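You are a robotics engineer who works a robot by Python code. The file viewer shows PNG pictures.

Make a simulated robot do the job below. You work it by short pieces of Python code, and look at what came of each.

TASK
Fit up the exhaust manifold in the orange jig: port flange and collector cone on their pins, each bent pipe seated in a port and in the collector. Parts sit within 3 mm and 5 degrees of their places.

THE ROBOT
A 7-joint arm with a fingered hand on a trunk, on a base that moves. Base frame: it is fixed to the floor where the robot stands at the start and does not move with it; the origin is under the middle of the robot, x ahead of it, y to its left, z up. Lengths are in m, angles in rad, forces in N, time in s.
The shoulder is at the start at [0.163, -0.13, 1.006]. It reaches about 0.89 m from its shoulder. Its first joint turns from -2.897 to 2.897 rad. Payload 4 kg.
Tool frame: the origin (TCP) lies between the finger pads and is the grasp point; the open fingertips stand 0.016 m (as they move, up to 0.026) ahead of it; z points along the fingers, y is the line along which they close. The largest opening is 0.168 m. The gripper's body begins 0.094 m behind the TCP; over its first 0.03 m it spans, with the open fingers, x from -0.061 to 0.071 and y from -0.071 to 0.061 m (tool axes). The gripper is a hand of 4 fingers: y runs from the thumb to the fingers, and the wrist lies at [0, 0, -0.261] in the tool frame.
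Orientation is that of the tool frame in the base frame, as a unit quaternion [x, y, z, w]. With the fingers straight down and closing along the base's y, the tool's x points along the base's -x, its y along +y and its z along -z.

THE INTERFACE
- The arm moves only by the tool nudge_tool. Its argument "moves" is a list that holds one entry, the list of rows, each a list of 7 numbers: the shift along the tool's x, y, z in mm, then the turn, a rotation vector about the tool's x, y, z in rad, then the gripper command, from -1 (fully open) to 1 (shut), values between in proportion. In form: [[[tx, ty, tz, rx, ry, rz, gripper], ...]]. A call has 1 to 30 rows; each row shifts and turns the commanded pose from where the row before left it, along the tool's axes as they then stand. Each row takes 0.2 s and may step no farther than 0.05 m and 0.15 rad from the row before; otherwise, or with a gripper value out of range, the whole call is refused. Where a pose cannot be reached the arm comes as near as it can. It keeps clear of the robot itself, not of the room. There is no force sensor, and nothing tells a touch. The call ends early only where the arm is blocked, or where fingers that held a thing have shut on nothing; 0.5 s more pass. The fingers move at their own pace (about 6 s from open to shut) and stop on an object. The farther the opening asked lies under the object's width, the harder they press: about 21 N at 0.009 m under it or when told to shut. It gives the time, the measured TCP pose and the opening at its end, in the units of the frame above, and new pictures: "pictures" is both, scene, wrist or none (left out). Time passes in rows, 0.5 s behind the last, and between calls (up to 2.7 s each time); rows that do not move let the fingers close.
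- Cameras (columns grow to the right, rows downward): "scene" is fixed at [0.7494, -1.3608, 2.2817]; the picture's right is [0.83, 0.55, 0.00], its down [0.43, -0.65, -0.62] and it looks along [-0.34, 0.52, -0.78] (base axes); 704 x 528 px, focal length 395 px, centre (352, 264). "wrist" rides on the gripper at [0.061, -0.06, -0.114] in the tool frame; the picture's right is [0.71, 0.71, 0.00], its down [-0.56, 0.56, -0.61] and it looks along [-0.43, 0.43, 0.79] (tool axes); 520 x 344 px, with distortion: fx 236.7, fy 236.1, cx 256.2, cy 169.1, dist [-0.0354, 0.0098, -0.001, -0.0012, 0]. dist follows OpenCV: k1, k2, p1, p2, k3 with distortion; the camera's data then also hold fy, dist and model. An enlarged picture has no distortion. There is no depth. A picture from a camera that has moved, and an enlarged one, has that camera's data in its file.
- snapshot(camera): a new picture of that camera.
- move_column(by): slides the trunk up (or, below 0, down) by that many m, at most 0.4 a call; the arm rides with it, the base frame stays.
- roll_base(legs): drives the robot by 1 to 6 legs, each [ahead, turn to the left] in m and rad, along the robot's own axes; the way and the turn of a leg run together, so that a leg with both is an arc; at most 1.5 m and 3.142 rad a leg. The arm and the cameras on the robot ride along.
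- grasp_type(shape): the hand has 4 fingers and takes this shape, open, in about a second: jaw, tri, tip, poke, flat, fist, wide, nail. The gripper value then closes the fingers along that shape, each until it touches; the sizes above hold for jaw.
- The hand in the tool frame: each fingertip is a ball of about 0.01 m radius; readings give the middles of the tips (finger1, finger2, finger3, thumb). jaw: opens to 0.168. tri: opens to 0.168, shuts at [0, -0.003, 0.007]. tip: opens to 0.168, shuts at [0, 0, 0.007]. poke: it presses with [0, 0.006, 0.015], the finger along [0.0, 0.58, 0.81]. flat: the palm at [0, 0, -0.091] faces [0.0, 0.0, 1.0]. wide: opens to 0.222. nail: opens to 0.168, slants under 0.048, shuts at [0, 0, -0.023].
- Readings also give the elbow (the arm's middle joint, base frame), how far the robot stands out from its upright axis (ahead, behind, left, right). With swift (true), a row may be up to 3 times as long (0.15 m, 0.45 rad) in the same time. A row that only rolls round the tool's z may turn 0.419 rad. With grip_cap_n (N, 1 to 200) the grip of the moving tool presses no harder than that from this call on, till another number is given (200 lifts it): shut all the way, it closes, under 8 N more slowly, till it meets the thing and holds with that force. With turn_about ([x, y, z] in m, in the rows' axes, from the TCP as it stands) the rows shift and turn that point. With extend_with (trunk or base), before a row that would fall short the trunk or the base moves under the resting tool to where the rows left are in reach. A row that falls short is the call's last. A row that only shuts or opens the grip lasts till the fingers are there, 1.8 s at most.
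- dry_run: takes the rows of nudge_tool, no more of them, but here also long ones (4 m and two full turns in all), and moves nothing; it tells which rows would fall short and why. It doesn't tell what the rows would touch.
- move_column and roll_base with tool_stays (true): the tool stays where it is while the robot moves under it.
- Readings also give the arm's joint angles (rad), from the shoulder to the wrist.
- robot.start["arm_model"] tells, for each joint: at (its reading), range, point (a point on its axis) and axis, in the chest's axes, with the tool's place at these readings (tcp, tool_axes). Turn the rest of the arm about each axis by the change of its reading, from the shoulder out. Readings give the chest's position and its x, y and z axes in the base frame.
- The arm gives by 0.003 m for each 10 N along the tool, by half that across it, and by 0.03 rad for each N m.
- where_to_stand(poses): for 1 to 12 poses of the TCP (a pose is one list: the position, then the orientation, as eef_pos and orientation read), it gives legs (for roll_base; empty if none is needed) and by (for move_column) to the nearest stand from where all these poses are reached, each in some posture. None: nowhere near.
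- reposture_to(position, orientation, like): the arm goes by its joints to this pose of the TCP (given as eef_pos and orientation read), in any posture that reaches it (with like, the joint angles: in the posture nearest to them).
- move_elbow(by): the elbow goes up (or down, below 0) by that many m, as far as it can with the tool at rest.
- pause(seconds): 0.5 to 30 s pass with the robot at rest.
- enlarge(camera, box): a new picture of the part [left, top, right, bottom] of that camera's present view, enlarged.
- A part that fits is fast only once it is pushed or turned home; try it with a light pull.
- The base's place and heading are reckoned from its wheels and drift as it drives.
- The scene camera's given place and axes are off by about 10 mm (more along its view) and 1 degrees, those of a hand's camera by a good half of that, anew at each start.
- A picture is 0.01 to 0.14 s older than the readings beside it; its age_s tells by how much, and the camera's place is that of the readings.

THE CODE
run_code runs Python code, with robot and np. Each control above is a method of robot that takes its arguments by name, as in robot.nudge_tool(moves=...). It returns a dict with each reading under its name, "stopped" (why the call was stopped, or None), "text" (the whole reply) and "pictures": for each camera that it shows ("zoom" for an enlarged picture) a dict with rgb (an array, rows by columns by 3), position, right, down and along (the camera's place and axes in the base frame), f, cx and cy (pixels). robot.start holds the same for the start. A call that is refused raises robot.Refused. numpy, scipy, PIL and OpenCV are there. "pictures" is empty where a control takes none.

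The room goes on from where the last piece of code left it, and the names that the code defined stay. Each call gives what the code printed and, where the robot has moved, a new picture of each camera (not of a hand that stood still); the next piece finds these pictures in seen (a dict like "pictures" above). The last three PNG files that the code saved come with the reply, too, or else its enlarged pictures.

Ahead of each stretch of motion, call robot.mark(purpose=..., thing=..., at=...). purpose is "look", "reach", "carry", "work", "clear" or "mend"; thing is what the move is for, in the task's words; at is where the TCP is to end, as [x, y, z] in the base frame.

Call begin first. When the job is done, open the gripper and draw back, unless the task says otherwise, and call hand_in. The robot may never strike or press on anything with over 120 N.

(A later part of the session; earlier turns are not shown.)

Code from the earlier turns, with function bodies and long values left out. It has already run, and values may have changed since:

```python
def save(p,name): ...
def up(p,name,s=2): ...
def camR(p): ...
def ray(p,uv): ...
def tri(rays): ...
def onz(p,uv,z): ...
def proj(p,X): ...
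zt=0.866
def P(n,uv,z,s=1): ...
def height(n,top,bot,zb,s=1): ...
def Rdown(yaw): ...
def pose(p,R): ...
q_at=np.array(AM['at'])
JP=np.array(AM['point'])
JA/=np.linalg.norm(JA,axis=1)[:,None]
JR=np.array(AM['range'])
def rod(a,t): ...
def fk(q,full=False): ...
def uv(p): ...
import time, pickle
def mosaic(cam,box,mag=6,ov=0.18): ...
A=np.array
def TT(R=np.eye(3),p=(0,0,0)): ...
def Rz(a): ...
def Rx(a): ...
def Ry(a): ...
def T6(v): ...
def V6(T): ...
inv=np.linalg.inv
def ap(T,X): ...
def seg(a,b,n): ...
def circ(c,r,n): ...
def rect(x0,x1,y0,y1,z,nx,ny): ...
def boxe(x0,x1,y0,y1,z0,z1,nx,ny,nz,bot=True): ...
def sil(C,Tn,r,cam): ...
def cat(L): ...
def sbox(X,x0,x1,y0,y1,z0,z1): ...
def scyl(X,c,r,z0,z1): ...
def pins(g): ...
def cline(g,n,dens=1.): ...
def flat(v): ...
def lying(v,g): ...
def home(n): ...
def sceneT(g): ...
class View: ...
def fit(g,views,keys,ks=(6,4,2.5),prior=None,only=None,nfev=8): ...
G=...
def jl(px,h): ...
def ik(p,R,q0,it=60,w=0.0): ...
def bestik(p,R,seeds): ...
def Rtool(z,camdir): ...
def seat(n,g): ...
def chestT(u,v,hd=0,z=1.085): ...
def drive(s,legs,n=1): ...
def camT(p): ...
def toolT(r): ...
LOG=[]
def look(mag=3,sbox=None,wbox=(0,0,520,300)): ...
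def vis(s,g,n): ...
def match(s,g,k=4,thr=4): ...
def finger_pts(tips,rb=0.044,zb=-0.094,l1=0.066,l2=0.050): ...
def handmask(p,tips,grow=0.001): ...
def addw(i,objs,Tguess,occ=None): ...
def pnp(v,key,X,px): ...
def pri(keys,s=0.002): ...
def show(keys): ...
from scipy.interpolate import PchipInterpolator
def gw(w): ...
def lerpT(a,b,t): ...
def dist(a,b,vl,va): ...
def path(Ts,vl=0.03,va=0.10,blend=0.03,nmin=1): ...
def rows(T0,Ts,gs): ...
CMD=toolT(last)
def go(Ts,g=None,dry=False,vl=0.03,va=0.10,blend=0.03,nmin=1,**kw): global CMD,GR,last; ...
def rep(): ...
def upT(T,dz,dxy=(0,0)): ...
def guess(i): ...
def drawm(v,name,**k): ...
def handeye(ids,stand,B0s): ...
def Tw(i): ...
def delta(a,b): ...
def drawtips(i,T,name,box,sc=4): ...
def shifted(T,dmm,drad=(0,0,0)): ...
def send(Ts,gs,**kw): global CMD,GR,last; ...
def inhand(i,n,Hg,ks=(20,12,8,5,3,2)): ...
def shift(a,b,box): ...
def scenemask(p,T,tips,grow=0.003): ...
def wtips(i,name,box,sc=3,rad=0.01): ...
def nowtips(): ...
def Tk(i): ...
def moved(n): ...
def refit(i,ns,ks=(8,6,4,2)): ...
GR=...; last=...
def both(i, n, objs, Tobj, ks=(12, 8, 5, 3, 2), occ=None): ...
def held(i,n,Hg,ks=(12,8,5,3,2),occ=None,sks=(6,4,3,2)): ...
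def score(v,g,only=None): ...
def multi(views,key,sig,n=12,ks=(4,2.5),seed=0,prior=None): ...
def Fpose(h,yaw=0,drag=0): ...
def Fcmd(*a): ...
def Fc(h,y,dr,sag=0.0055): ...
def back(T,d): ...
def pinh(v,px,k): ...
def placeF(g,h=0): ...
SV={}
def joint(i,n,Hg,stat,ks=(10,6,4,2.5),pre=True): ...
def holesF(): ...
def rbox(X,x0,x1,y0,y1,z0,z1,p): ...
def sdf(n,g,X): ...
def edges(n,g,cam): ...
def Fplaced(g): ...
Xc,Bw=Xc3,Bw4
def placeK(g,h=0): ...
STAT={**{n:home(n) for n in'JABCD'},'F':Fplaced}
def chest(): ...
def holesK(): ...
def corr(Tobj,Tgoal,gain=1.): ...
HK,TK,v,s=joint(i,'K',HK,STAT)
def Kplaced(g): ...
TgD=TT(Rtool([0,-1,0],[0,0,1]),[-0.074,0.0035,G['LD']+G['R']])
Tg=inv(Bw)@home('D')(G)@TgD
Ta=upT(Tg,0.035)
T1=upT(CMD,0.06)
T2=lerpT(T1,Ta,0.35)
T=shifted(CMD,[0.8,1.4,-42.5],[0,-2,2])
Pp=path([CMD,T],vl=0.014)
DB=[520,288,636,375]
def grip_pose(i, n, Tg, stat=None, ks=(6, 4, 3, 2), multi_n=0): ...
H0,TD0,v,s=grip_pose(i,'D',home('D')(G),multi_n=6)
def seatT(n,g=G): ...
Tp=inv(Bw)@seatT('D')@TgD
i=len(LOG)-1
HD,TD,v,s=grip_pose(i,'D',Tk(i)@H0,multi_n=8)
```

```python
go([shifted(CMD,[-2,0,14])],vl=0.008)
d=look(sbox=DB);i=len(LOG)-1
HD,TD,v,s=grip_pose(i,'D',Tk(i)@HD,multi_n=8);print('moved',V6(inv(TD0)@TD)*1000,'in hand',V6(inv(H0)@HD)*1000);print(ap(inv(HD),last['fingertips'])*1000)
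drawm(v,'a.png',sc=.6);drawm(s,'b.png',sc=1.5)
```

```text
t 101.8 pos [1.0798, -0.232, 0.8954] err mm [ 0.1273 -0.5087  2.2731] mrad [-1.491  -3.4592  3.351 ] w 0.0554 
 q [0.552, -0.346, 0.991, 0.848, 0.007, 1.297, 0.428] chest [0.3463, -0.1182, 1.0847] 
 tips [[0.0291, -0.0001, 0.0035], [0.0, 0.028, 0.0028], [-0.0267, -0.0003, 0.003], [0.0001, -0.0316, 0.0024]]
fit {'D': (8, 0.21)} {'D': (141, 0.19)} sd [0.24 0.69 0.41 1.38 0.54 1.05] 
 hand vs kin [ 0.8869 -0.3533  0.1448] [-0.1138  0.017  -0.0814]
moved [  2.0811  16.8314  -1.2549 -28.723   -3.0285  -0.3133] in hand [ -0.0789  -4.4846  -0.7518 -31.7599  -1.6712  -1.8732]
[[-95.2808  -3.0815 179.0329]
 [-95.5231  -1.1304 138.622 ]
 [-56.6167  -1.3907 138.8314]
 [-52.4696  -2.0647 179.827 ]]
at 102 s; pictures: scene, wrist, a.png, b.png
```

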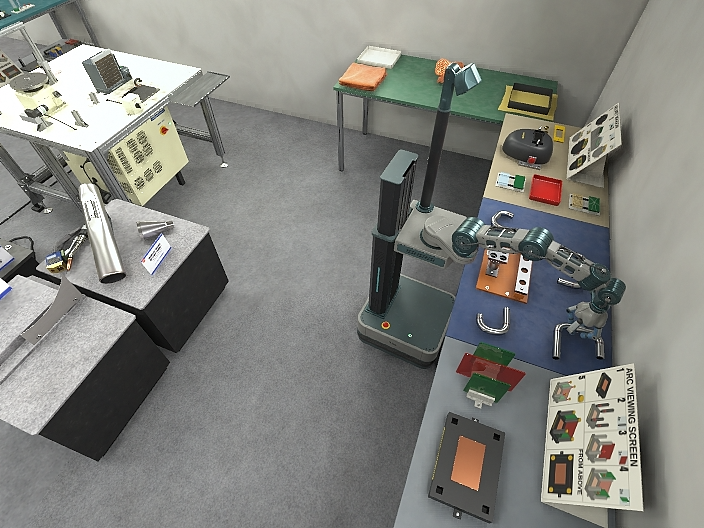

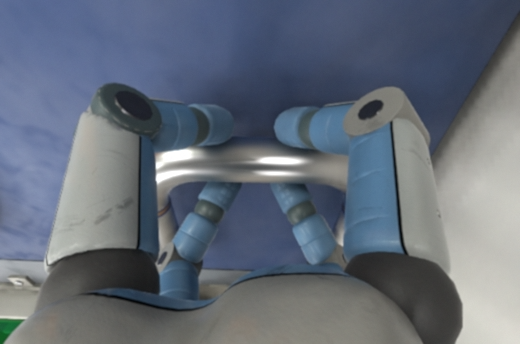

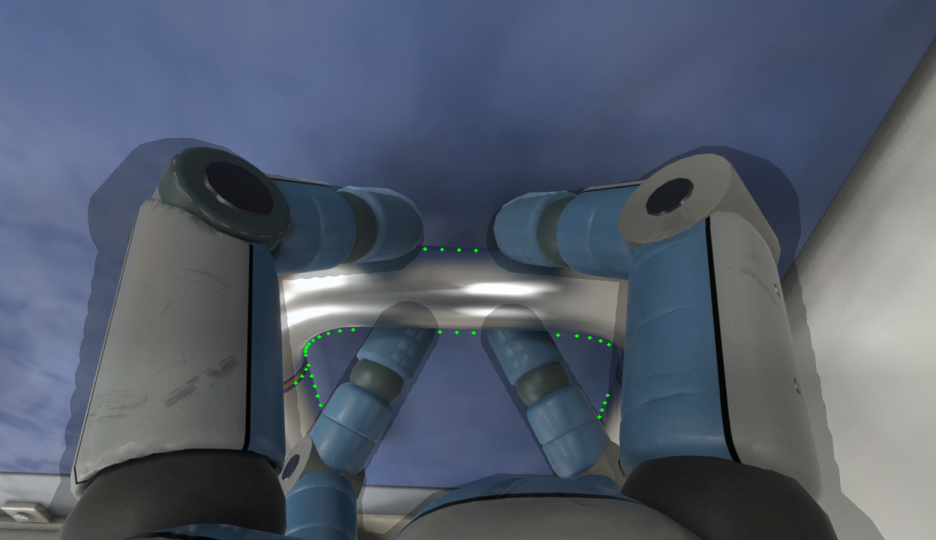

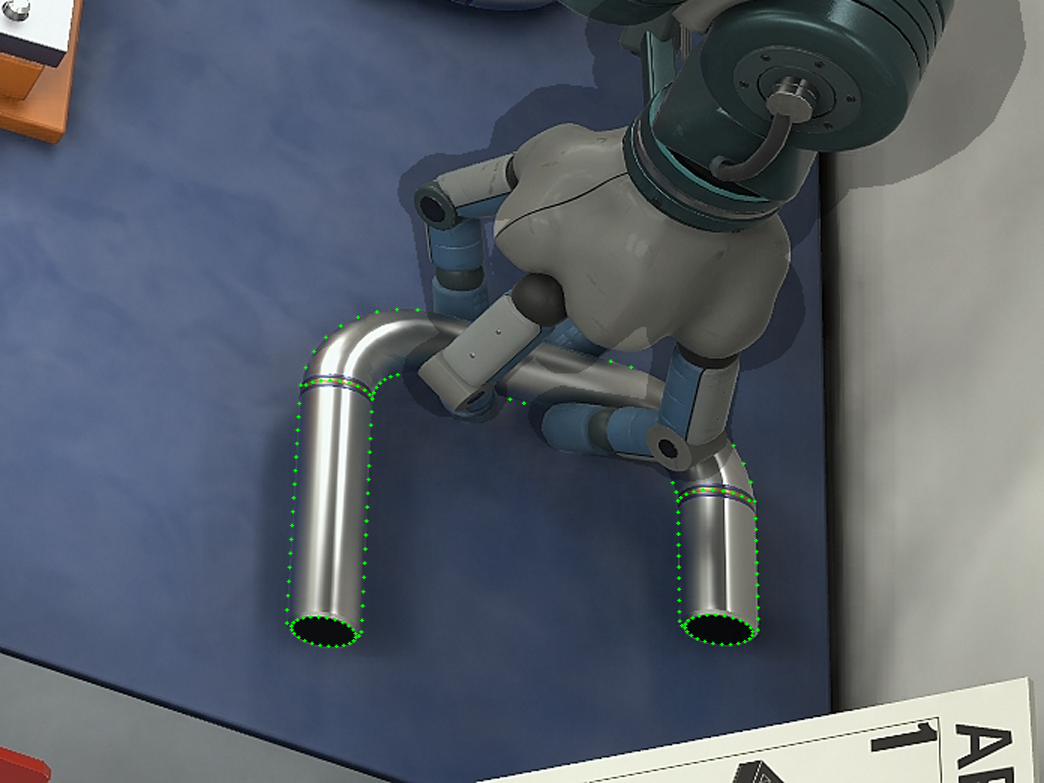

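```python
ZG=robot.enlarge(camera='scene',box=[430,325,550,415])['pictures']['zoom'];up(ZG,'a.png')
ZW=robot.enlarge(camera='wrist',box=[0,240,160,344])['pictures']['zoom'];up(ZW,'b.png')
save(LOG[27]['w'],'c.png')
```

```text
at 102 s; pictures: a.png, b.png, c.png
```

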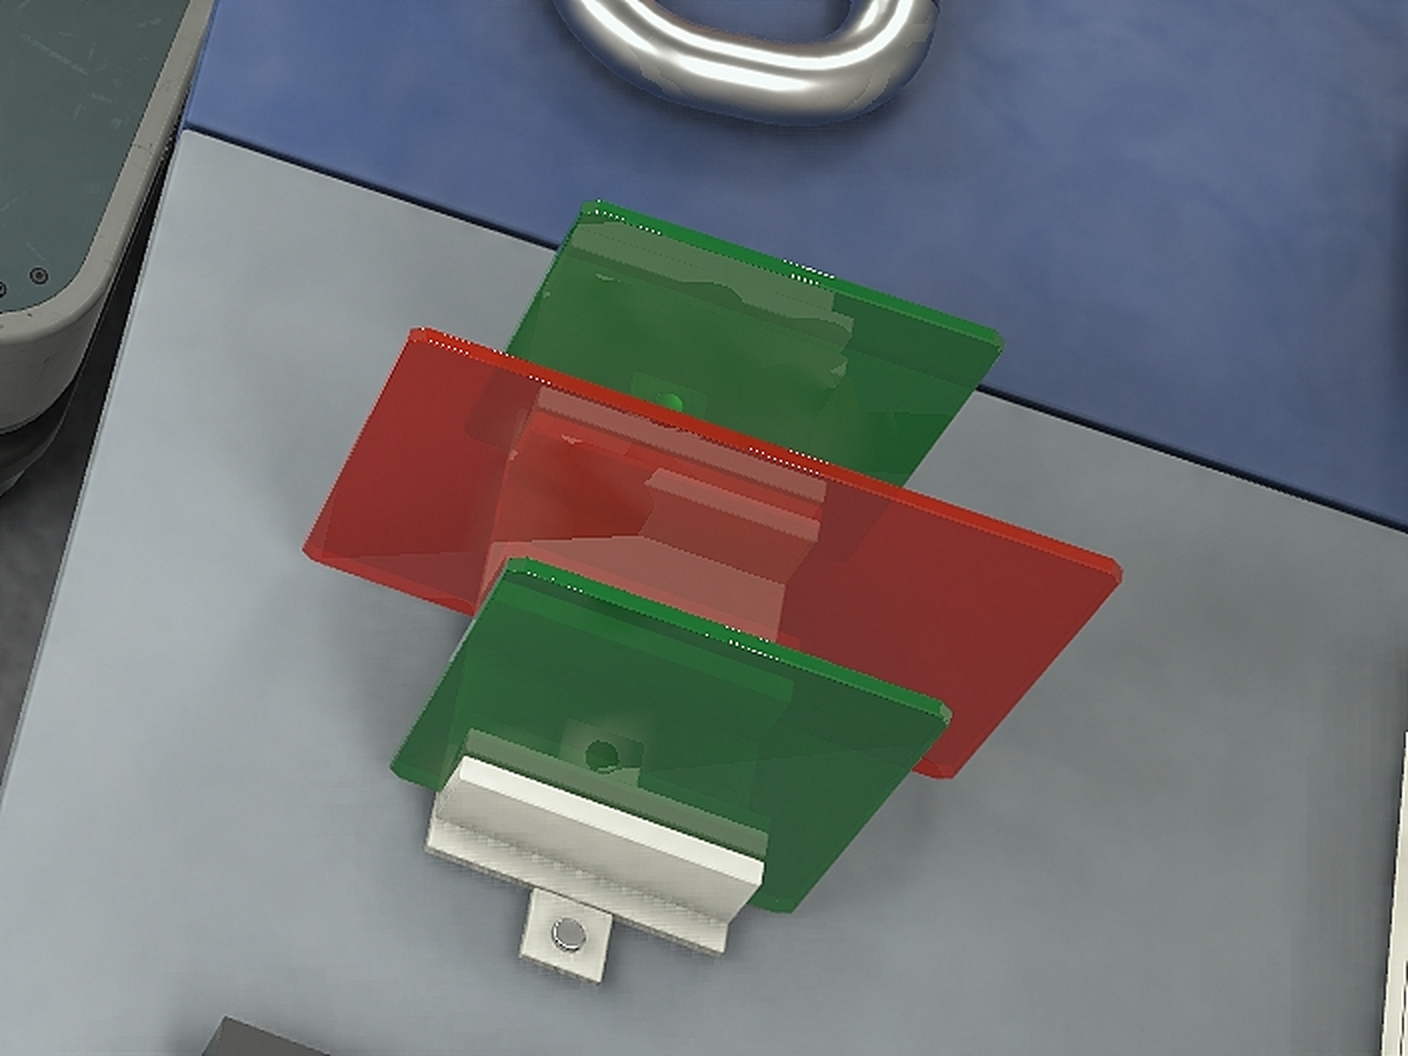

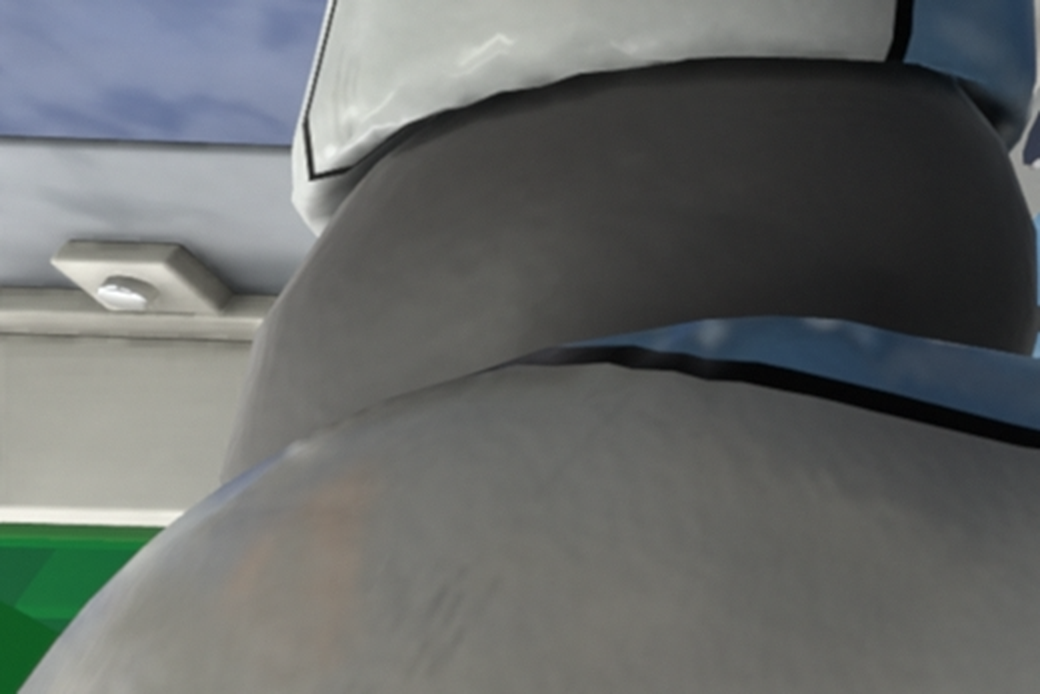

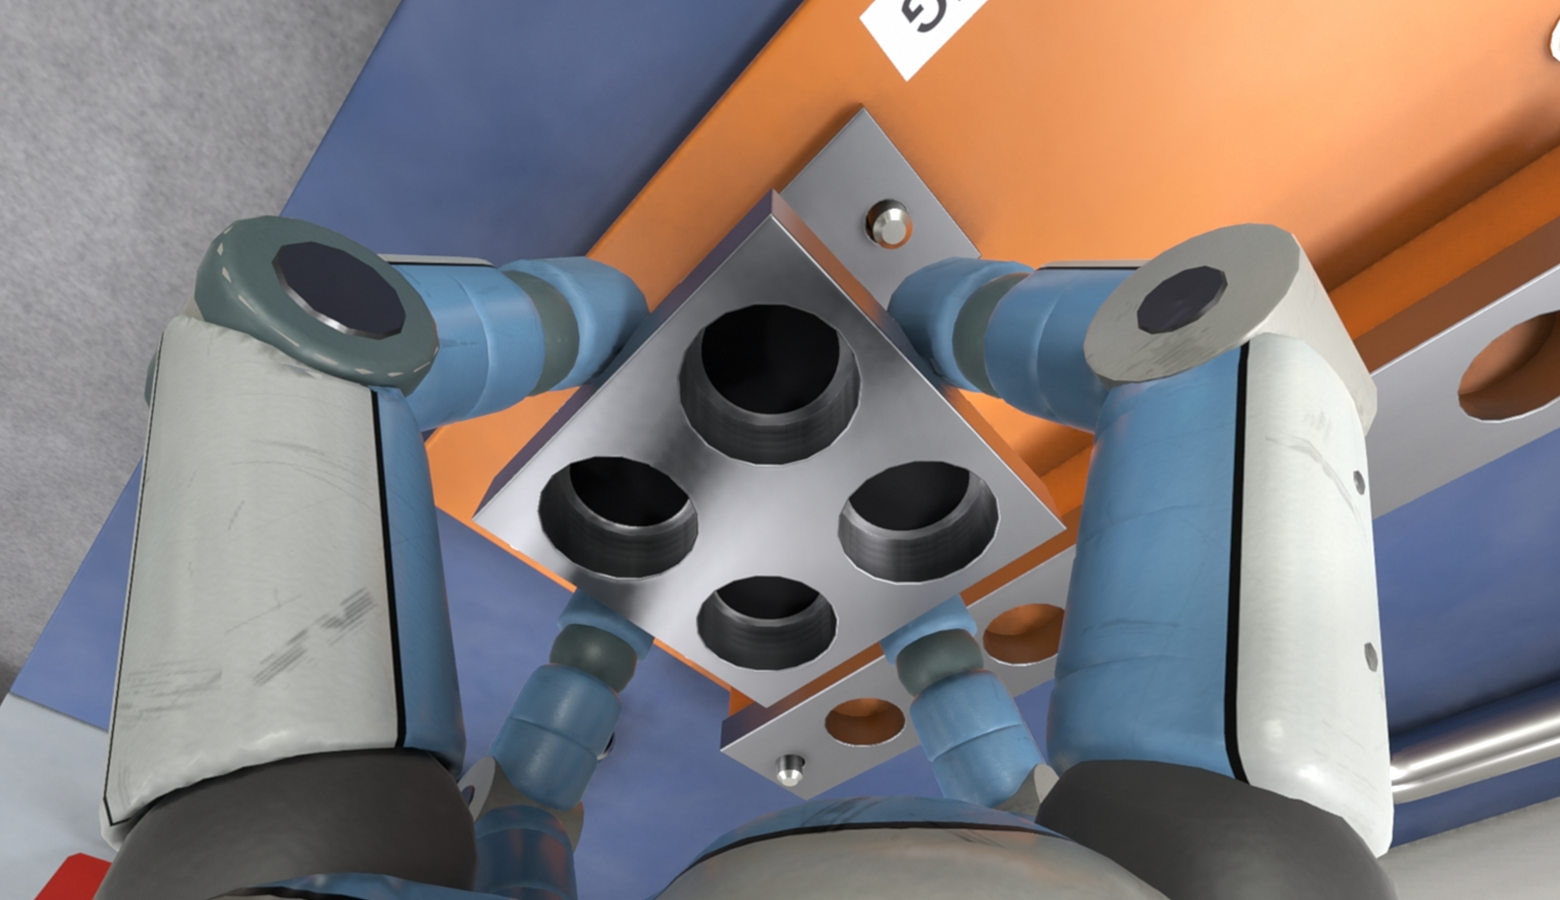

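```python
JW=flat(G['TJ']);Ji=inv(JW)
def sray(p,px):
    T=Ji@sceneT(G);d=T[:3,:3]@A([(px[0]-p['cx'])/p['f'],(px[1]-p['cy'])/p['f'],1]);return T[:3,3],d
def hit(p,px,ax,val): o,d=sray(p,px);return o+d*(val-o[ax])/d[ax]
b=hit(ZG,A([425,850])/2,2,0);print(b,hit(ZG,A([725,955])/2,2,0),hit(ZG,A([672,402])/2,2,0.008),hit(ZG,A([569,933])/2,2,0.008))
t=hit(ZG,A([510,570])/2,1,b[1]+0.018);print(t,[hit(ZG,A(x)/2,2,t[2]) for x in[(590,203),(1000,340),(415,330),(1120,570),(948,712)]])
sc0=robot.start['pictures']['scene'];print('board',[hit(sc0,x,2,0) for x in[(550,378),(542,506)]],[hit(sc0,x,0,0.36) for x in[(633,363),(644,511)]],'wall',hit(sc0,(610,300),2,0))
print('tray',[hit(sc0,x,2,0.02) for x in[(530,198),(560,205),(535,175)]],'pcb',[hit(sc0,x,2,0.) for x in[(496,186),(524,192),(569,208),(600,216)]],'board2',[hit(sc0,x,2,0.) for x in[(567,179),(570,140)]],'mouse',hit(sc0,(520,165),2,0))
ENV={k:STAT[k] for k in'JFKABC'}
def envd(X,skip=''):
    out={k:sdf(k,G,ap(inv(f(G)),X)) for k,f in ENV.items() if k not in skip};Y=ap(Ji,X)
    out['table']=sbox(Y,-.25,.37,-2,2,-.05,0);out['wall']=.365-Y[:,0];out['plates']=sbox(Y,-.16,.09,-.66,-.49,0,.16);out['board']=sbox(Y,.14,.4,-1,-.45,0,.3);out['left']=sbox(Y,-.22,.36,.46,1,0,.06);out['board2']=sbox(Y,.17,.4,.66,1.2,0,.3)
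    return out
def handsph(tips):
    L=finger_pts(tips)[::2]+[(A(t),.0105) for t in tips]+[(A([0,0,z]),0.042) for z in(-.125,-.14,-.16)]+[(A([0,0,-.2]),.04),(A([0,0,-.26]),.062)]+[(A([x,y,-.113]),.022) for x,y in((.038,0),(-.038,0),(0,.038),(0,-.038))]+[(A([.066*t,-.066*t,-.126-.02*(1-t)]),.019) for t in(1,.75,.5)]
    return A([c for c,r in L]),A([r for c,r in L])
def armsph(q):
    p,R,pts,ax=fk(q,True);L=[(pts[2]+(pts[3]-pts[2])*t,.058) for t in np.linspace(0,1,7)]+[(pts[3]+(pts[4]-pts[3])*t,.052) for t in np.linspace(0,1,6)]+[(pts[2],.075),(pts[3],.07),(pts[4],.065),(pts[1]-[0,0,.01],.058)]
    return A([c for c,r in L]),A([r for c,r in L])
def clear(T,tips,q=None,n=None,H=None,Tc=None,skip=''):
    out=[]
    def one(nm,X,r):
        e=envd(X,skip);k=min(e,key=lambda k:(e[k]-r).min());out.append(f'{nm}:{k} {(e[k]-r).min()*1000:.0f}')
    c,r=handsph(tips);one('hand',ap(Bw@T,c),r)
    if q is not None: c,r=armsph(q);Xa=ap(Bw@(chest() if Tc is None else Tc),c);one('arm',Xa,r)
    if n:
        Xp=ap(Bw@T@H,cline(G,n)[0]);one('pipe',Xp,.014)
        if q is not None: out.append('self %.0f'%((np.linalg.norm(Xp[:,None]-Xa[None],axis=2)-r-.014).min()*1000))
    return ' '.join(out)
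def simq(Pp,q=None,n=None,H=None,tips=None,step=1,Tc=None,skip=''):
    q=A(last['joint angles']) if q is None else q;Tc=chest() if Tc is None else Tc
    for j,T in enumerate(Pp):
        X=inv(Tc)@T;q,e=ik(X[:3,3],X[:3,:3],q,200)
        if j%step==0 or j==len(Pp)-1: print(j,ap(Ji@Bw,T[:3,3]).round(3),q.round(2),round(e,4),clear(T,last['fingertips'] if tips is None else tips,q,n,H,Tc,skip))
    return q
def swing(keys,Rg,n):
    # keys: (s, wrist xyz in jig frame, azimuth, pitch) of the pipe's plane; Rg: tool rotation in the pipe frame
    K=A([[k[0],*k[1],np.radians(k[2]),np.radians(k[3])] for k in keys]);f=PchipInterpolator(K[:,0],K[:,1:]);w=np.minimum(np.minimum(np.arange(n)+1,n-np.arange(n))/4,1);out=[]
    for s in np.cumsum(w)/w.sum():
        x=f(s);R=Rz(x[3]+np.pi/2)@Rx(np.pi/2-x[4])@Rg;out.append(inv(Bw)@JW@TT(R,x[:3]+0.261*R[:,2]))
    return out
def keyof(T,Rg):
    X=Ji@Bw@T;Rp=X[:3,:3]@Rg.T;psi=np.arctan2(Rp[1,0],Rp[0,0])-np.pi/2;Q=Rz(psi+np.pi/2).T@Rp
    return X[:3,3]-0.261*X[:3,2],(np.degrees(psi)+180)%360-180,90-np.degrees(np.arctan2(Q[2,1],Q[1,1]))
RgD=TgD[:3,:3];k0=keyof(CMD,RgD);print(k0)
Pp=swing([(0,*k0),(.2,(.185,-.205,.365),62,4),(.45,(.10,-.16,.395),18,24),(.72,(.02,-.11,.375),-22,60),(1,(-.01,-.07,.335),-60,88)],RgD,28)
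R=A(rows(CMD,Pp,1));print(np.linalg.norm(R[:,:3],axis=1).max(),np.linalg.norm(R[:,3:6],axis=1).max());q=simq(Pp,n='D',H=HD,step=2)
print(robot.dry_run(moves=[R.tolist()])['text'])
```

```text
[-0.1198 -0.6595  0.    ] [-0.0286 -0.6583  0.    ] [-0.0747 -0.4871  0.008 ] [-0.0753 -0.6723  0.008 ]
[-0.1358 -0.6415  0.1596] [array([-0.1348, -0.5177,  0.1596]), array([-0.0149, -0.5183,  0.1596]), array([-0.1755, -0.5778,  0.1596]), array([ 0.0256, -0.5783,  0.1596]), array([-0.0145, -0.6384,  0.1596])]
board [array([ 0.157 , -0.4728,  0.    ]), array([ 0.1638, -0.9101,  0.    ])] [array([ 0.36  , -0.4086,  0.1628]), array([ 0.36  , -0.8687,  0.1747])] wall [ 0.3712 -0.0168  0.    ]
tray [array([-0.0176,  0.4968,  0.02  ]), array([0.1313, 0.4986, 0.02  ]), array([-0.011,  0.7  ,  0.02 ])] pcb [array([-0.1954,  0.554 ,  0.    ]), array([-0.0481,  0.5596,  0.    ]), array([0.1825, 0.5176, 0.    ]), array([0.3319, 0.5135, 0.    ])] board2 [array([0.1618, 0.7577, 0.    ]), array([0.1615, 1.1525, 0.    ])] mouse [-0.095   0.7893  0.    ]
(array([ 0.232, -0.241,  0.297]), np.float64(92.63747098950006), np.float64(-0.028684277606345177))
25.747274309123014 0.14415542463335712
0 [ 0.23  -0.239  0.04 ] [ 0.55 -0.35  0.98  0.87  0.    1.3   0.46] 0.0 hand:table 26 arm:K 43 pipe:table 21 self 205
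2 [ 0.22  -0.228  0.061] [ 0.57 -0.37  0.89  0.96 -0.03  1.3   0.63] 0.0 hand:table 47 arm:K 43 pipe:table 41 self 204
4 [ 0.204 -0.206  0.09 ] [ 0.58 -0.38  0.75  1.1  -0.14  1.29  0.95] 0.0 hand:table 75 arm:K 43 pipe:table 64 self 204
6 [ 0.19  -0.183  0.108] [ 0.57 -0.38  0.63  1.25 -0.25  1.24  1.28] 0.0 hand:F 86 arm:K 43 pipe:F 44 self 208
8 [ 0.184 -0.156  0.125] [ 0.57 -0.37  0.5   1.41 -0.36  1.13  1.62] 0.0 hand:F 87 arm:K 43 pipe:F 28 self 218
10 [ 0.19  -0.135  0.142] [ 0.57 -0.38  0.37  1.57 -0.38  0.96  1.89] 0.0 hand:F 97 arm:K 43 pipe:J 20 self 231
12 [ 0.203 -0.127  0.158] [ 0.56 -0.4   0.25  1.73 -0.31  0.76  2.07] 0.0 hand:F 108 arm:K 43 pipe:F 23 self 241
14 [ 0.219 -0.132  0.178] [ 0.55 -0.43  0.14  1.88 -0.19  0.52  2.22] 0.0 hand:wall 114 arm:K 43 pipe:F 57 self 250
16 [ 0.232 -0.153  0.206] [ 0.51 -0.45  0.03  2.03 -0.02  0.26  2.34] 0.0 hand:wall 103 arm:K 42 pipe:B 71 self 256
18 [ 0.232 -0.186  0.237] [ 0.45 -0.44 -0.05  2.16  0.2   0.04  2.47] 0.0 hand:wall 102 arm:K 36 pipe:table 95 self 258
20 [ 0.217 -0.222  0.265] [ 0.36 -0.41 -0.09  2.24  0.45 -0.12  2.62] 0.0 hand:wall 116 arm:K 29 pipe:wall 104 self 257
22 [ 0.189 -0.255  0.291] [ 0.25 -0.34 -0.09  2.32  0.72 -0.24  2.78] 0.0 hand:wall 145 arm:K 22 pipe:wall 117 self 256
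24 [ 0.151 -0.282  0.312] [ 0.13 -0.26 -0.05  2.37  1.   -0.31  2.98] 0.0 hand:board 140 arm:K 16 pipe:board 108 self 255
26 [ 0.126 -0.294  0.324] [-0.16  0.21 -0.    2.36  1.01 -0.43  3.  ] 0.0 hand:board 131 arm:K 13 pipe:board 101 self 252
27 [ 0.12  -0.296  0.326] [-0.22  0.32  0.02  2.34  1.   -0.46  3.  ] 0.0 hand:board 130 arm:K 14 pipe:board 100 self 251
every row is in reach
fingertips at the last pose, as now bent (base frame): [[0.968, -0.324, 1.206], [0.968, -0.322, 1.166], [0.997, -0.296, 1.167], [0.999, -0.296, 1.208]]
at 102 s; pictures: scene, wrist
```

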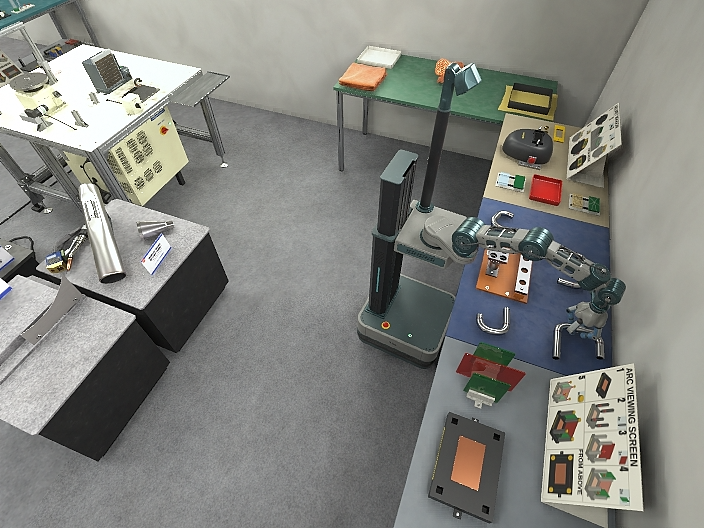

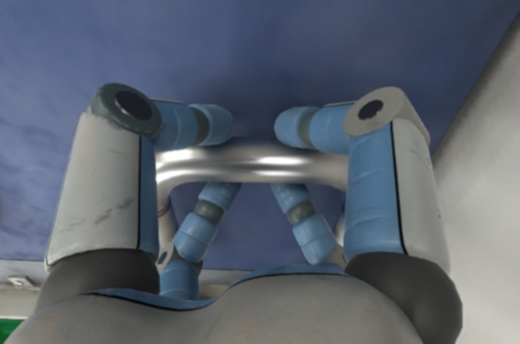

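```python
def midbend(n,e=0.005): return TT(Rtool([0,-1,0],[0,0,1]),[-.042+(.042-e)*.7071,0.0035,G['L'+n]+(.042-e)*.7071])
Tgr=dict(D=inv(HD),C=midbend('C'),A=midbend('A'),B=TT(Rtool([0,-1,0],[0,0,1]),[-0.078,0.0035,G['LB']+G['R']]))
def standT(x,y,hd,z=1.085): return inv(Bw)@JW@TT(Rz(hd),[x,y,z+Bw[2,3]-zt])@TT(p=[-.06,0,0])
def marg(Tw_,Tc,seeds):
    X=inv(Tc)@inv(Bw)@Tw_;return bestik(X[:3,3],X[:3,:3],seeds)
t0=time.time()
for x in(-.40,-.425,-.45):
    for y in(.235,.26,.285):
        o=[]
        for z in(1.085,1.03): o.append('D%.2f'%marg(seatT('D')@Tgr['D'],standT(x,y,.52,z),[[-1.1,2,1.1,1.1,1.35,-.1,2.8]])[0])
        for n in'CAB':
            m,q=marg(seatT(n)@Tgr[n],standT(x,y,.52),[[-1.3,2.2,1.1,1.2,1.0,-.3,2.7]]);o.append(f'{n}{m:.2f}')
        for n in'CB': o.append(f"pick{n} {np.hypot(*(ap(Ji@home(n)(G),Tgr[n][:3,3])[:2]-[x,y]))*1000:.0f}")
        print(x,y,*o)
for n in'DCAB': print(n,*marg(seatT(n)@Tgr[n],standT(-.415,.255,.45),[[-1.3,2.2,1.1,1.2,1.0,-.3,2.7]]))
print(time.time()-t0)
```

```text
-0.4 0.235 D-0.08 D-0.08 C-0.01 A-9.00 B-9.00 pickC 679 pickB 674
-0.4 0.26 D-0.03 D-0.03 C-0.01 A-9.00 B-9.00 pickC 701 pickB 679
-0.4 0.285 D0.01 D0.01 C-0.00 A-9.00 B-9.00 pickC 722 pickB 686
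-0.425 0.235 D-0.09 D-0.10 C0.08 A-9.00 B-9.00 pickC 693 pickB 698
-0.425 0.26 D-0.05 D-0.05 C0.08 A-9.00 B-9.00 pickC 714 pickB 703
-0.425 0.285 D-0.01 D-0.01 C0.08 A-9.00 B-9.00 pickC 735 pickB 710
-0.45 0.235 D-9.00 D-9.00 C0.18 A-0.06 B-9.00 pickC 707 pickB 723
-0.45 0.26 D-0.07 D-0.07 C0.17 A-0.07 B-9.00 pickC 728 pickB 728
-0.45 0.285 D-0.03 D-0.03 C0.17 A-0.06 B-9.00 pickC 748 pickB 734
D -0.05295656272990375 [-0.7239  1.5794  1.0981  1.163   1.519  -0.0026  3.0224]
C 0.03993861779766716 [-1.643   2.3163  1.3364  0.8724  1.2728 -0.2144  2.962 ]
A -9 None
B -9 None
0.8946647644042969
at 102 s; pictures: none, as the robot has not moved
```

```python
def rollT(T,a): return T@TT(Rz(a))
def seeds(j7): return [[-1.3,2.2,1.1,1.2,1.0,-.3,j7],[-1.6,2.2,.6,2.0,.9,-.7,j7],[-.8,1.6,1.3,.6,1.2,-.1,j7]]
print('D')
for x in(-.43,-.47,-.51,-.54):
    print(x,['%.2f'%marg(seatT('D')@Tgr['D'],standT(x,y,.3),seeds(2.7))[0] for y in(.30,.34,.38,.42,.46,.5)])
for n in'CAB':
  for a in(0,-np.pi/2):
    print(n,a)
    for x in(-.41,-.44,-.47,-.51,-.55):
        print(' ',x,['%.2f'%marg(seatT(n)@rollT(Tgr[n],a),standT(x,y,.3),seeds(2.7+a))[0] for y in(.05,.1,.14,.18,.22,.3,.4)])
```

```text
D
-0.43 ['0.01', '0.09', '0.16', '0.23', '0.28', '0.33']
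-0.47 ['-0.02', '0.05', '0.11', '0.16', '0.21', '0.25']
-0.51 ['-0.07', '-0.01', '0.04', '0.09', '0.12', '0.14']
-0.54 ['-9.00', '-0.07', '-0.03', '0.01', '0.02', '-9.00']
C 0
  -0.41 ['-9.00', '-9.00', '-0.04', '0.03', '0.03', '0.04', '0.15']
  -0.44 ['-9.00', '-0.08', '-0.01', '0.06', '0.14', '0.14', '0.23']
  -0.47 ['-9.00', '-0.06', '0.02', '0.11', '0.19', '0.25', '0.33']
  -0.51 ['-9.00', '-0.04', '0.05', '0.13', '0.21', '0.33', '0.37']
  -0.55 ['-9.00', '-0.04', '0.05', '0.13', '0.21', '0.33', '0.36']
C -1.5707963267948966
  -0.41 ['-9.00', '-0.08', '-0.02', '0.04', '0.12', '0.28', '0.50']
  -0.44 ['-9.00', '-0.07', '-0.01', '0.06', '0.15', '0.31', '0.52']
  -0.47 ['-9.00', '-0.06', '0.02', '0.11', '0.19', '0.34', '0.54']
  -0.51 ['-9.00', '-0.04', '0.05', '0.13', '0.21', '0.37', '0.56']
  -0.55 ['-9.00', '-0.04', '0.05', '0.13', '0.21', '0.36', '0.53']
A 0
  -0.41 ['-9.00', '-0.09', '-9.00', '-9.00', '-9.00', '-9.00', '0.03']
  -0.44 ['-9.00', '-0.04', '0.01', '-0.05', '-9.00', '-0.08', '0.08']
  -0.47 ['-0.07', '0.01', '0.06', '0.05', '0.01', '0.01', '0.13']
  -0.51 ['-0.02', '0.07', '0.14', '0.19', '0.15', '0.13', '0.21']
  -0.55 ['0.01', '0.11', '0.19', '0.26', '0.31', '0.26', '0.31']
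A -1.5707963267948966
  -0.41 ['-0.10', '-0.05', '-0.00', '0.05', '0.12', '0.26', '0.54']
  -0.44 ['-0.09', '-0.02', '0.03', '0.09', '0.16', '0.31', '0.56']
  -0.47 ['-0.07', '0.01', '0.07', '0.14', '0.21', '0.35', '0.59']
  -0.51 ['-0.02', '0.07', '0.14', '0.20', '0.27', '0.41', '0.62']
  -0.55 ['0.01', '0.11', '0.19', '0.26', '0.33', '0.46', '0.65']
B 0
  -0.41 ['-9.00', '-9.00', '-9.00', '-9.00', '-9.00', '0.15', '-9.00']
  -0.44 ['-9.00', '-9.00', '-9.00', '-9.00', '-9.00', '-0.08', '0.12']
  -0.47 ['-0.05', '-9.00', '-9.00', '-9.00', '-9.00', '-0.05', '0.25']
  -0.51 ['0.04', '-0.03', '-9.00', '-9.00', '-9.00', '0.03', '0.41']
  -0.55 ['0.12', '0.07', '0.03', '0.00', '0.00', '0.10', '0.56']
B -1.5707963267948966
  -0.41 ['-0.07', '-0.02', '0.01', '0.06', '0.12', '0.15', '0.03']
  -0.44 ['-0.03', '0.02', '0.07', '0.12', '0.19', '0.27', '0.12']
  -0.47 ['0.00', '0.06', '0.12', '0.19', '0.26', '0.35', '0.25']
  -0.51 ['0.06', '0.13', '0.19', '0.26', '0.34', '0.46', '0.41']
  -0.55 ['0.12', '0.20', '0.26', '0.33', '0.41', '0.57', '0.56']
at 102 s; pictures: none, as the robot has not moved
```

```python
import time
s=robot.snapshot(camera='scene');up(s['pictures']['scene'],'sc.png',2)
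w=robot.snapshot(camera='wrist');up(w['pictures']['wrist'],'w.png',2)
z=robot.enlarge(camera='scene',box=[380,150,640,345]);save(z['pictures']['zoom'],'z.png')
print(s['text'][:600])
```

```text
taken
at 102 s; pictures: sc.png, w.png, z.png
```

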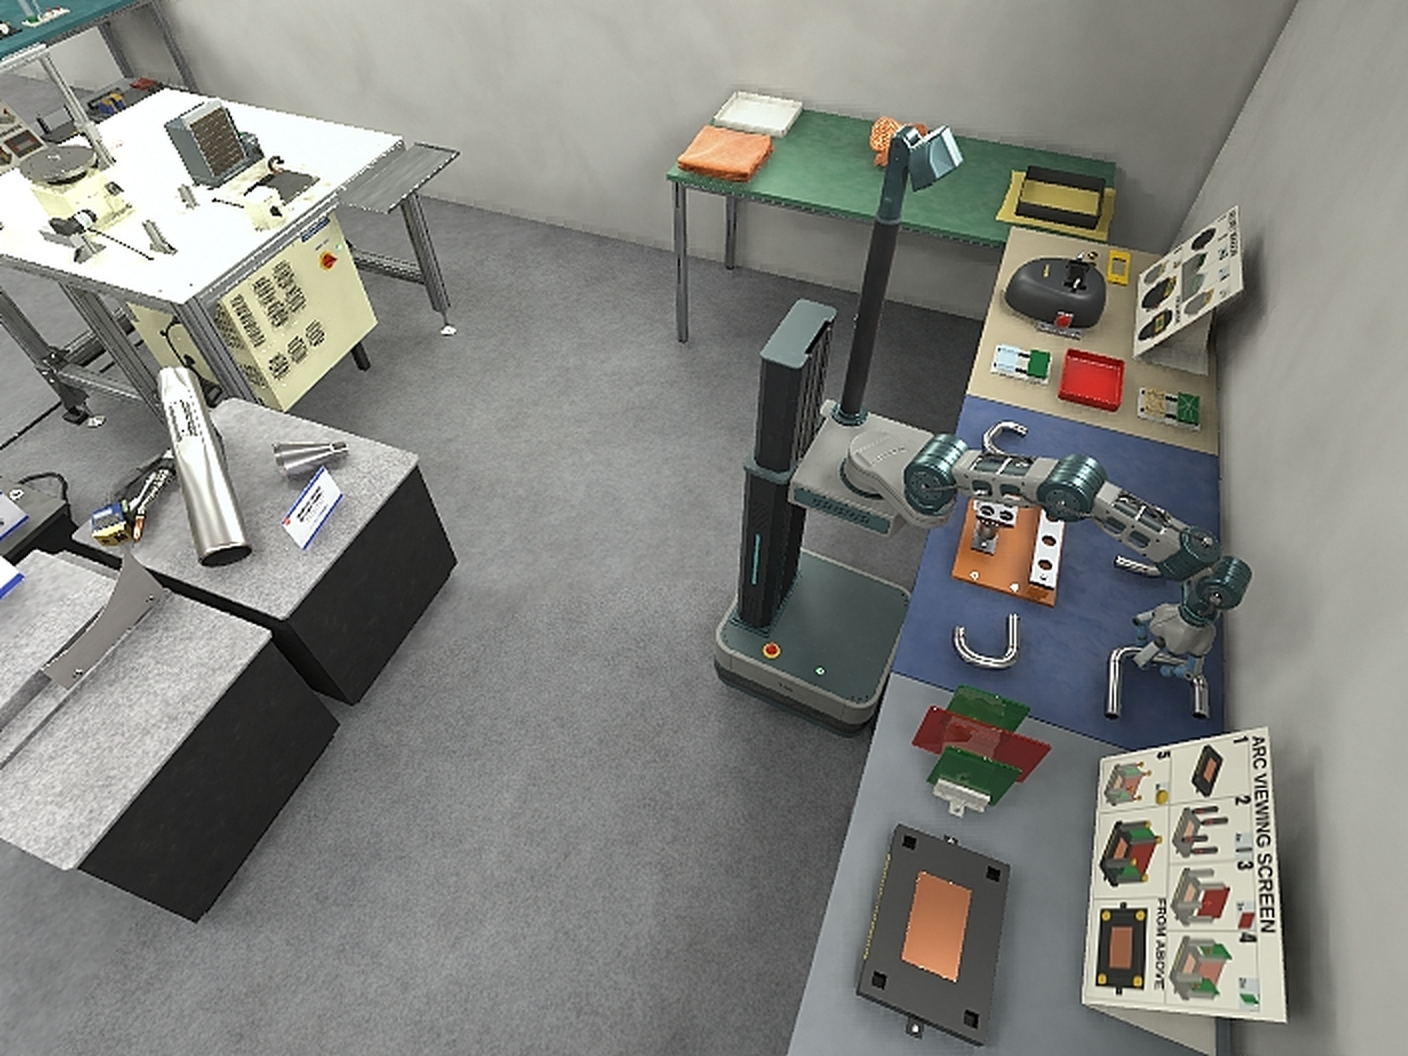

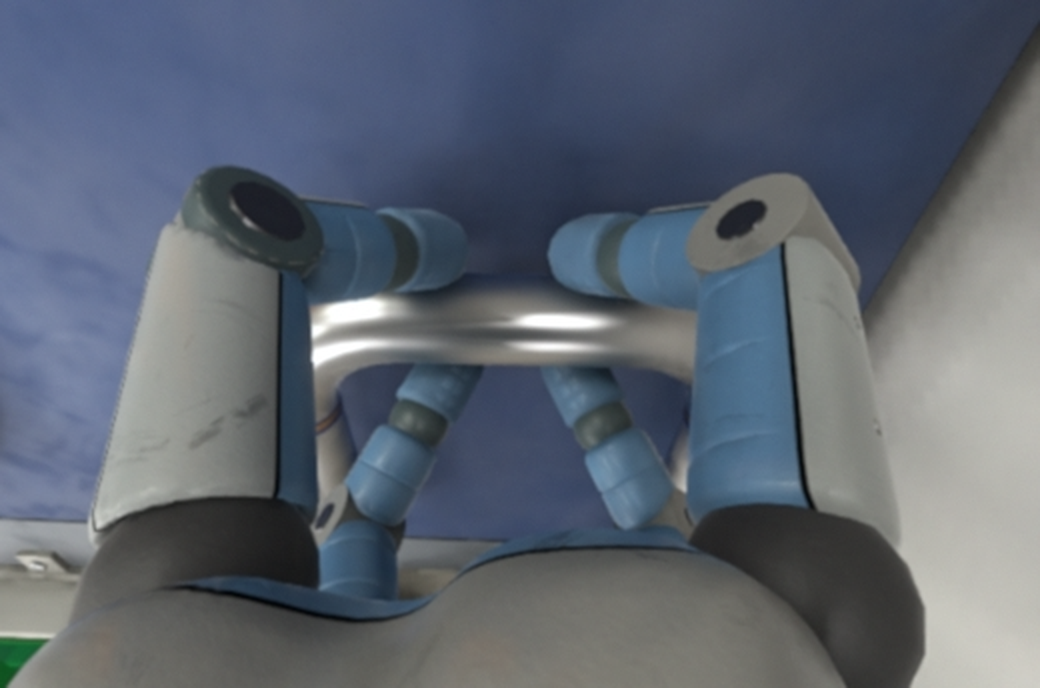

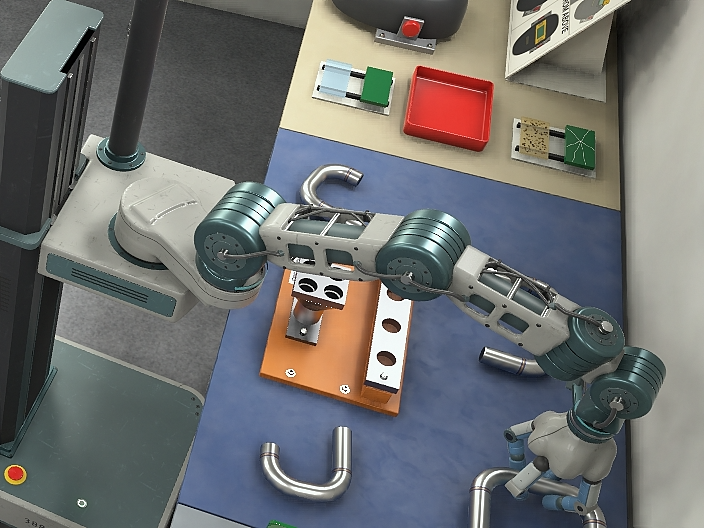

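```python
np.set_printoptions(precision=3,suppress=True,linewidth=170)
print(keyof(CMD,RgD))
Tseat=seatT('D')@inv(HD);print(keyof(inv(Bw)@Tseat,RgD))
for st_ in[(-.46,.44,0),(-.47,.42,0),(-.45,.40,0)]:
    Tc2=standT(*st_)
    for dz in(0,.03,.10):
        m,q=marg(upT(Tseat,dz),Tc2,seeds(2.7));p,R,pts,ax=fk(q,True);print(st_,dz,round(m,2),q.round(2),ap(Ji@Bw@Tc2,pts[[2,3,4]]).round(2).tolist())
Tc2=standT(-.46,.44,0);E=chest()@inv(Tc2)
Tl=inv(Bw)@JW@upT(Ji@Bw@CMD,.17,(-.10,.03))
P1=path([CMD,upT(CMD,.05),Tl],vl=.08)
k1=keyof(inv(E)@Tl,RgD);print(k1)
kh=keyof(inv(Bw)@upT(Tseat,.10),RgD)
P2=swing([(0,*k1),(.35,(.06,.2,.44),20,20),(.7,(.04,.18,.40),-55,65),(1,*kh)],RgD,20)
P3=[inv(Bw)@upT(Tseat,d) for d in(.05,0)]
Pp=P1+[E@T for T in P2+P3]
x=robot.dry_run(moves=[rows(CMD,Pp,1.)]);print(len(P1),x['text'])
```

```text
(array([ 0.232, -0.241,  0.297]), np.float64(92.63747098950006), np.float64(-0.028684277606345177))
(array([0.023, 0.166, 0.206]), np.float64(-110.80963772589962), np.float64(88.2275569914114))
(-0.46, 0.44, 0) 0 0.21 [-0.61  1.28  1.5   0.24  1.26 -0.02  2.5 ] [[-0.32, 0.54, 0.23], [-0.12, 0.37, 0.21], [0.05, 0.24, 0.21]]
(-0.46, 0.44, 0) 0.03 0.21 [-0.61  1.29  1.44  0.25  1.26 -0.01  2.44] [[-0.32, 0.54, 0.23], [-0.12, 0.37, 0.23], [0.05, 0.24, 0.24]]
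(-0.46, 0.44, 0) 0.1 0.2 [-0.57  1.24  1.23  0.39  1.26  0.02  2.38] [[-0.32, 0.53, 0.23], [-0.12, 0.37, 0.28], [0.05, 0.24, 0.31]]
(-0.47, 0.42, 0) 0 0.16 [-0.64  1.27  1.51  0.21  1.3  -0.01  2.49] [[-0.34, 0.52, 0.23], [-0.12, 0.36, 0.21], [0.05, 0.24, 0.21]]
(-0.47, 0.42, 0) 0.03 0.17 [-0.64  1.27  1.43  0.27  1.3  -0.    2.46] [[-0.34, 0.52, 0.23], [-0.12, 0.36, 0.23], [0.05, 0.24, 0.24]]
(-0.47, 0.42, 0) 0.1 0.16 [-0.6   1.22  1.23  0.39  1.31  0.02  2.38] [[-0.33, 0.51, 0.23], [-0.12, 0.36, 0.28], [0.05, 0.24, 0.31]]
(-0.45, 0.4, 0) 0 0.17 [-0.81  1.44  1.52  0.2   1.3  -0.01  2.48] [[-0.34, 0.52, 0.23], [-0.12, 0.36, 0.21], [0.05, 0.24, 0.21]]
(-0.45, 0.4, 0) 0.03 0.17 [-0.81  1.45  1.43  0.26  1.3  -0.    2.45] [[-0.34, 0.52, 0.23], [-0.12, 0.36, 0.23], [0.05, 0.24, 0.24]]
(-0.45, 0.4, 0) 0.1 0.17 [-0.77  1.4   1.21  0.43  1.3   0.01  2.4 ] [[-0.33, 0.52, 0.23], [-0.12, 0.36, 0.29], [0.05, 0.24, 0.31]]
(array([0.093, 0.265, 0.468]), np.float64(98.02486227065708), np.float64(-0.03998973154472196))
5 every row is in reach
fingertips at the last pose, as now bent (base frame): [[0.832, -0.579, 1.078], [0.832, -0.578, 1.038], [0.87, -0.587, 1.038], [0.873, -0.589, 1.079]]
at 102 s; pictures: scene, wrist
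```

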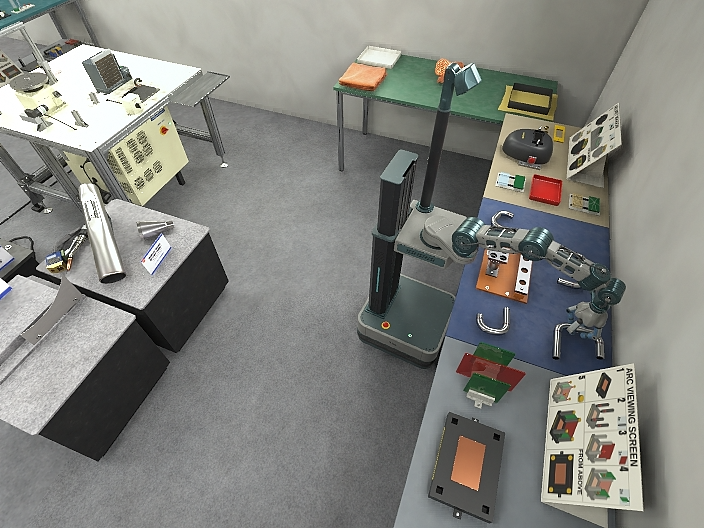

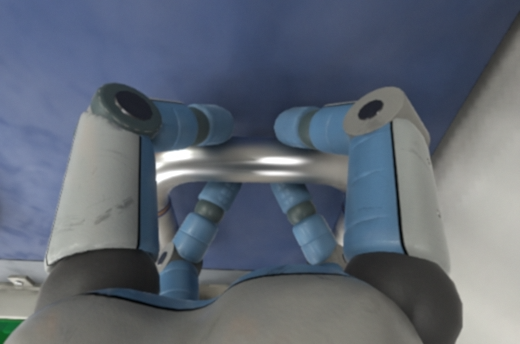

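```python
Tb=inv(Bw)@Tseat
x=robot.where_to_stand(poses=[pose(Tb[:3,3],Tb[:3,:3]),pose(Tb[:3,3]+[0,0,.04],Tb[:3,:3])]);print(x['text'])
print(np.round(JP,3),np.round(JA,2),q_at)
rs=np.random.RandomState(0);SD=[JR[:,0]+rs.rand(7)*(JR[:,1]-JR[:,0]) for _ in range(60)]
t0=time.time()
for st_ in[(-.425,.235,0.5),(-.51,.46,1.57),(-.51,.50,1.57),(-.43,.33,.4)]:
    Tc2=standT(*st_);res=[]
    for s_ in SD:
        m,q=marg(Tseat,Tc2,[s_])
        if q is not None and not any(np.abs(q-b).max()<.2 for a,b in res): res.append((m,q))
    print(st_);[print('  ',round(m,3),q.round(2)) for m,q in sorted(res,key=lambda a:-a[0])[:4]]
print(time.time()-t0)
```

```text
legs: [[0.0, -1.326], [-0.3092, 0.0], [0.0, 1.326]]
by: 0.0
[[ 0.06   0.    -0.16 ]
 [ 0.163 -0.13  -0.08 ]
 [ 0.163 -0.13   0.   ]
 [ 0.179 -0.14   0.264]
 [ 0.359 -0.251  0.3  ]
 [ 0.434 -0.26   0.3  ]
 [ 0.434 -0.26   0.23 ]] [[ 0.    0.   -1.  ]
 [ 0.    0.   -1.  ]
 [ 0.52  0.85  0.  ]
 [ 0.52  0.85  0.  ]
 [ 0.   -0.   -1.  ]
 [ 0.13  0.99 -0.  ]
 [ 0.   -0.   -1.  ]] [ 0.904 -0.356 -0.064  1.634 -0.423  1.571 -1.697]
(-0.425, 0.235, 0.5)
   -0.092 [-0.62  1.48  1.07  1.24  1.56  0.03  3.07]
   -0.094 [-0.49  1.33  0.99  1.44  1.56  0.04 -3.1 ]
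(-0.51, 0.46, 1.57)
   0.119 [ 1.32  0.84  1.49  0.27  1.35 -0.01  2.51]
(-0.51, 0.5, 1.57)
   0.137 [ 1.52  0.65  1.49  0.27  1.33 -0.01  2.51]
(-0.43, 0.33, 0.4)
   0.072 [-0.74  1.68  1.53  0.19  1.39  0.01  2.48]
   -0.011 [-0.11  0.99  0.91  1.61  1.48 -0.08 -3.01]
3.60876727104187
at 102 s; pictures: scene, wrist
```

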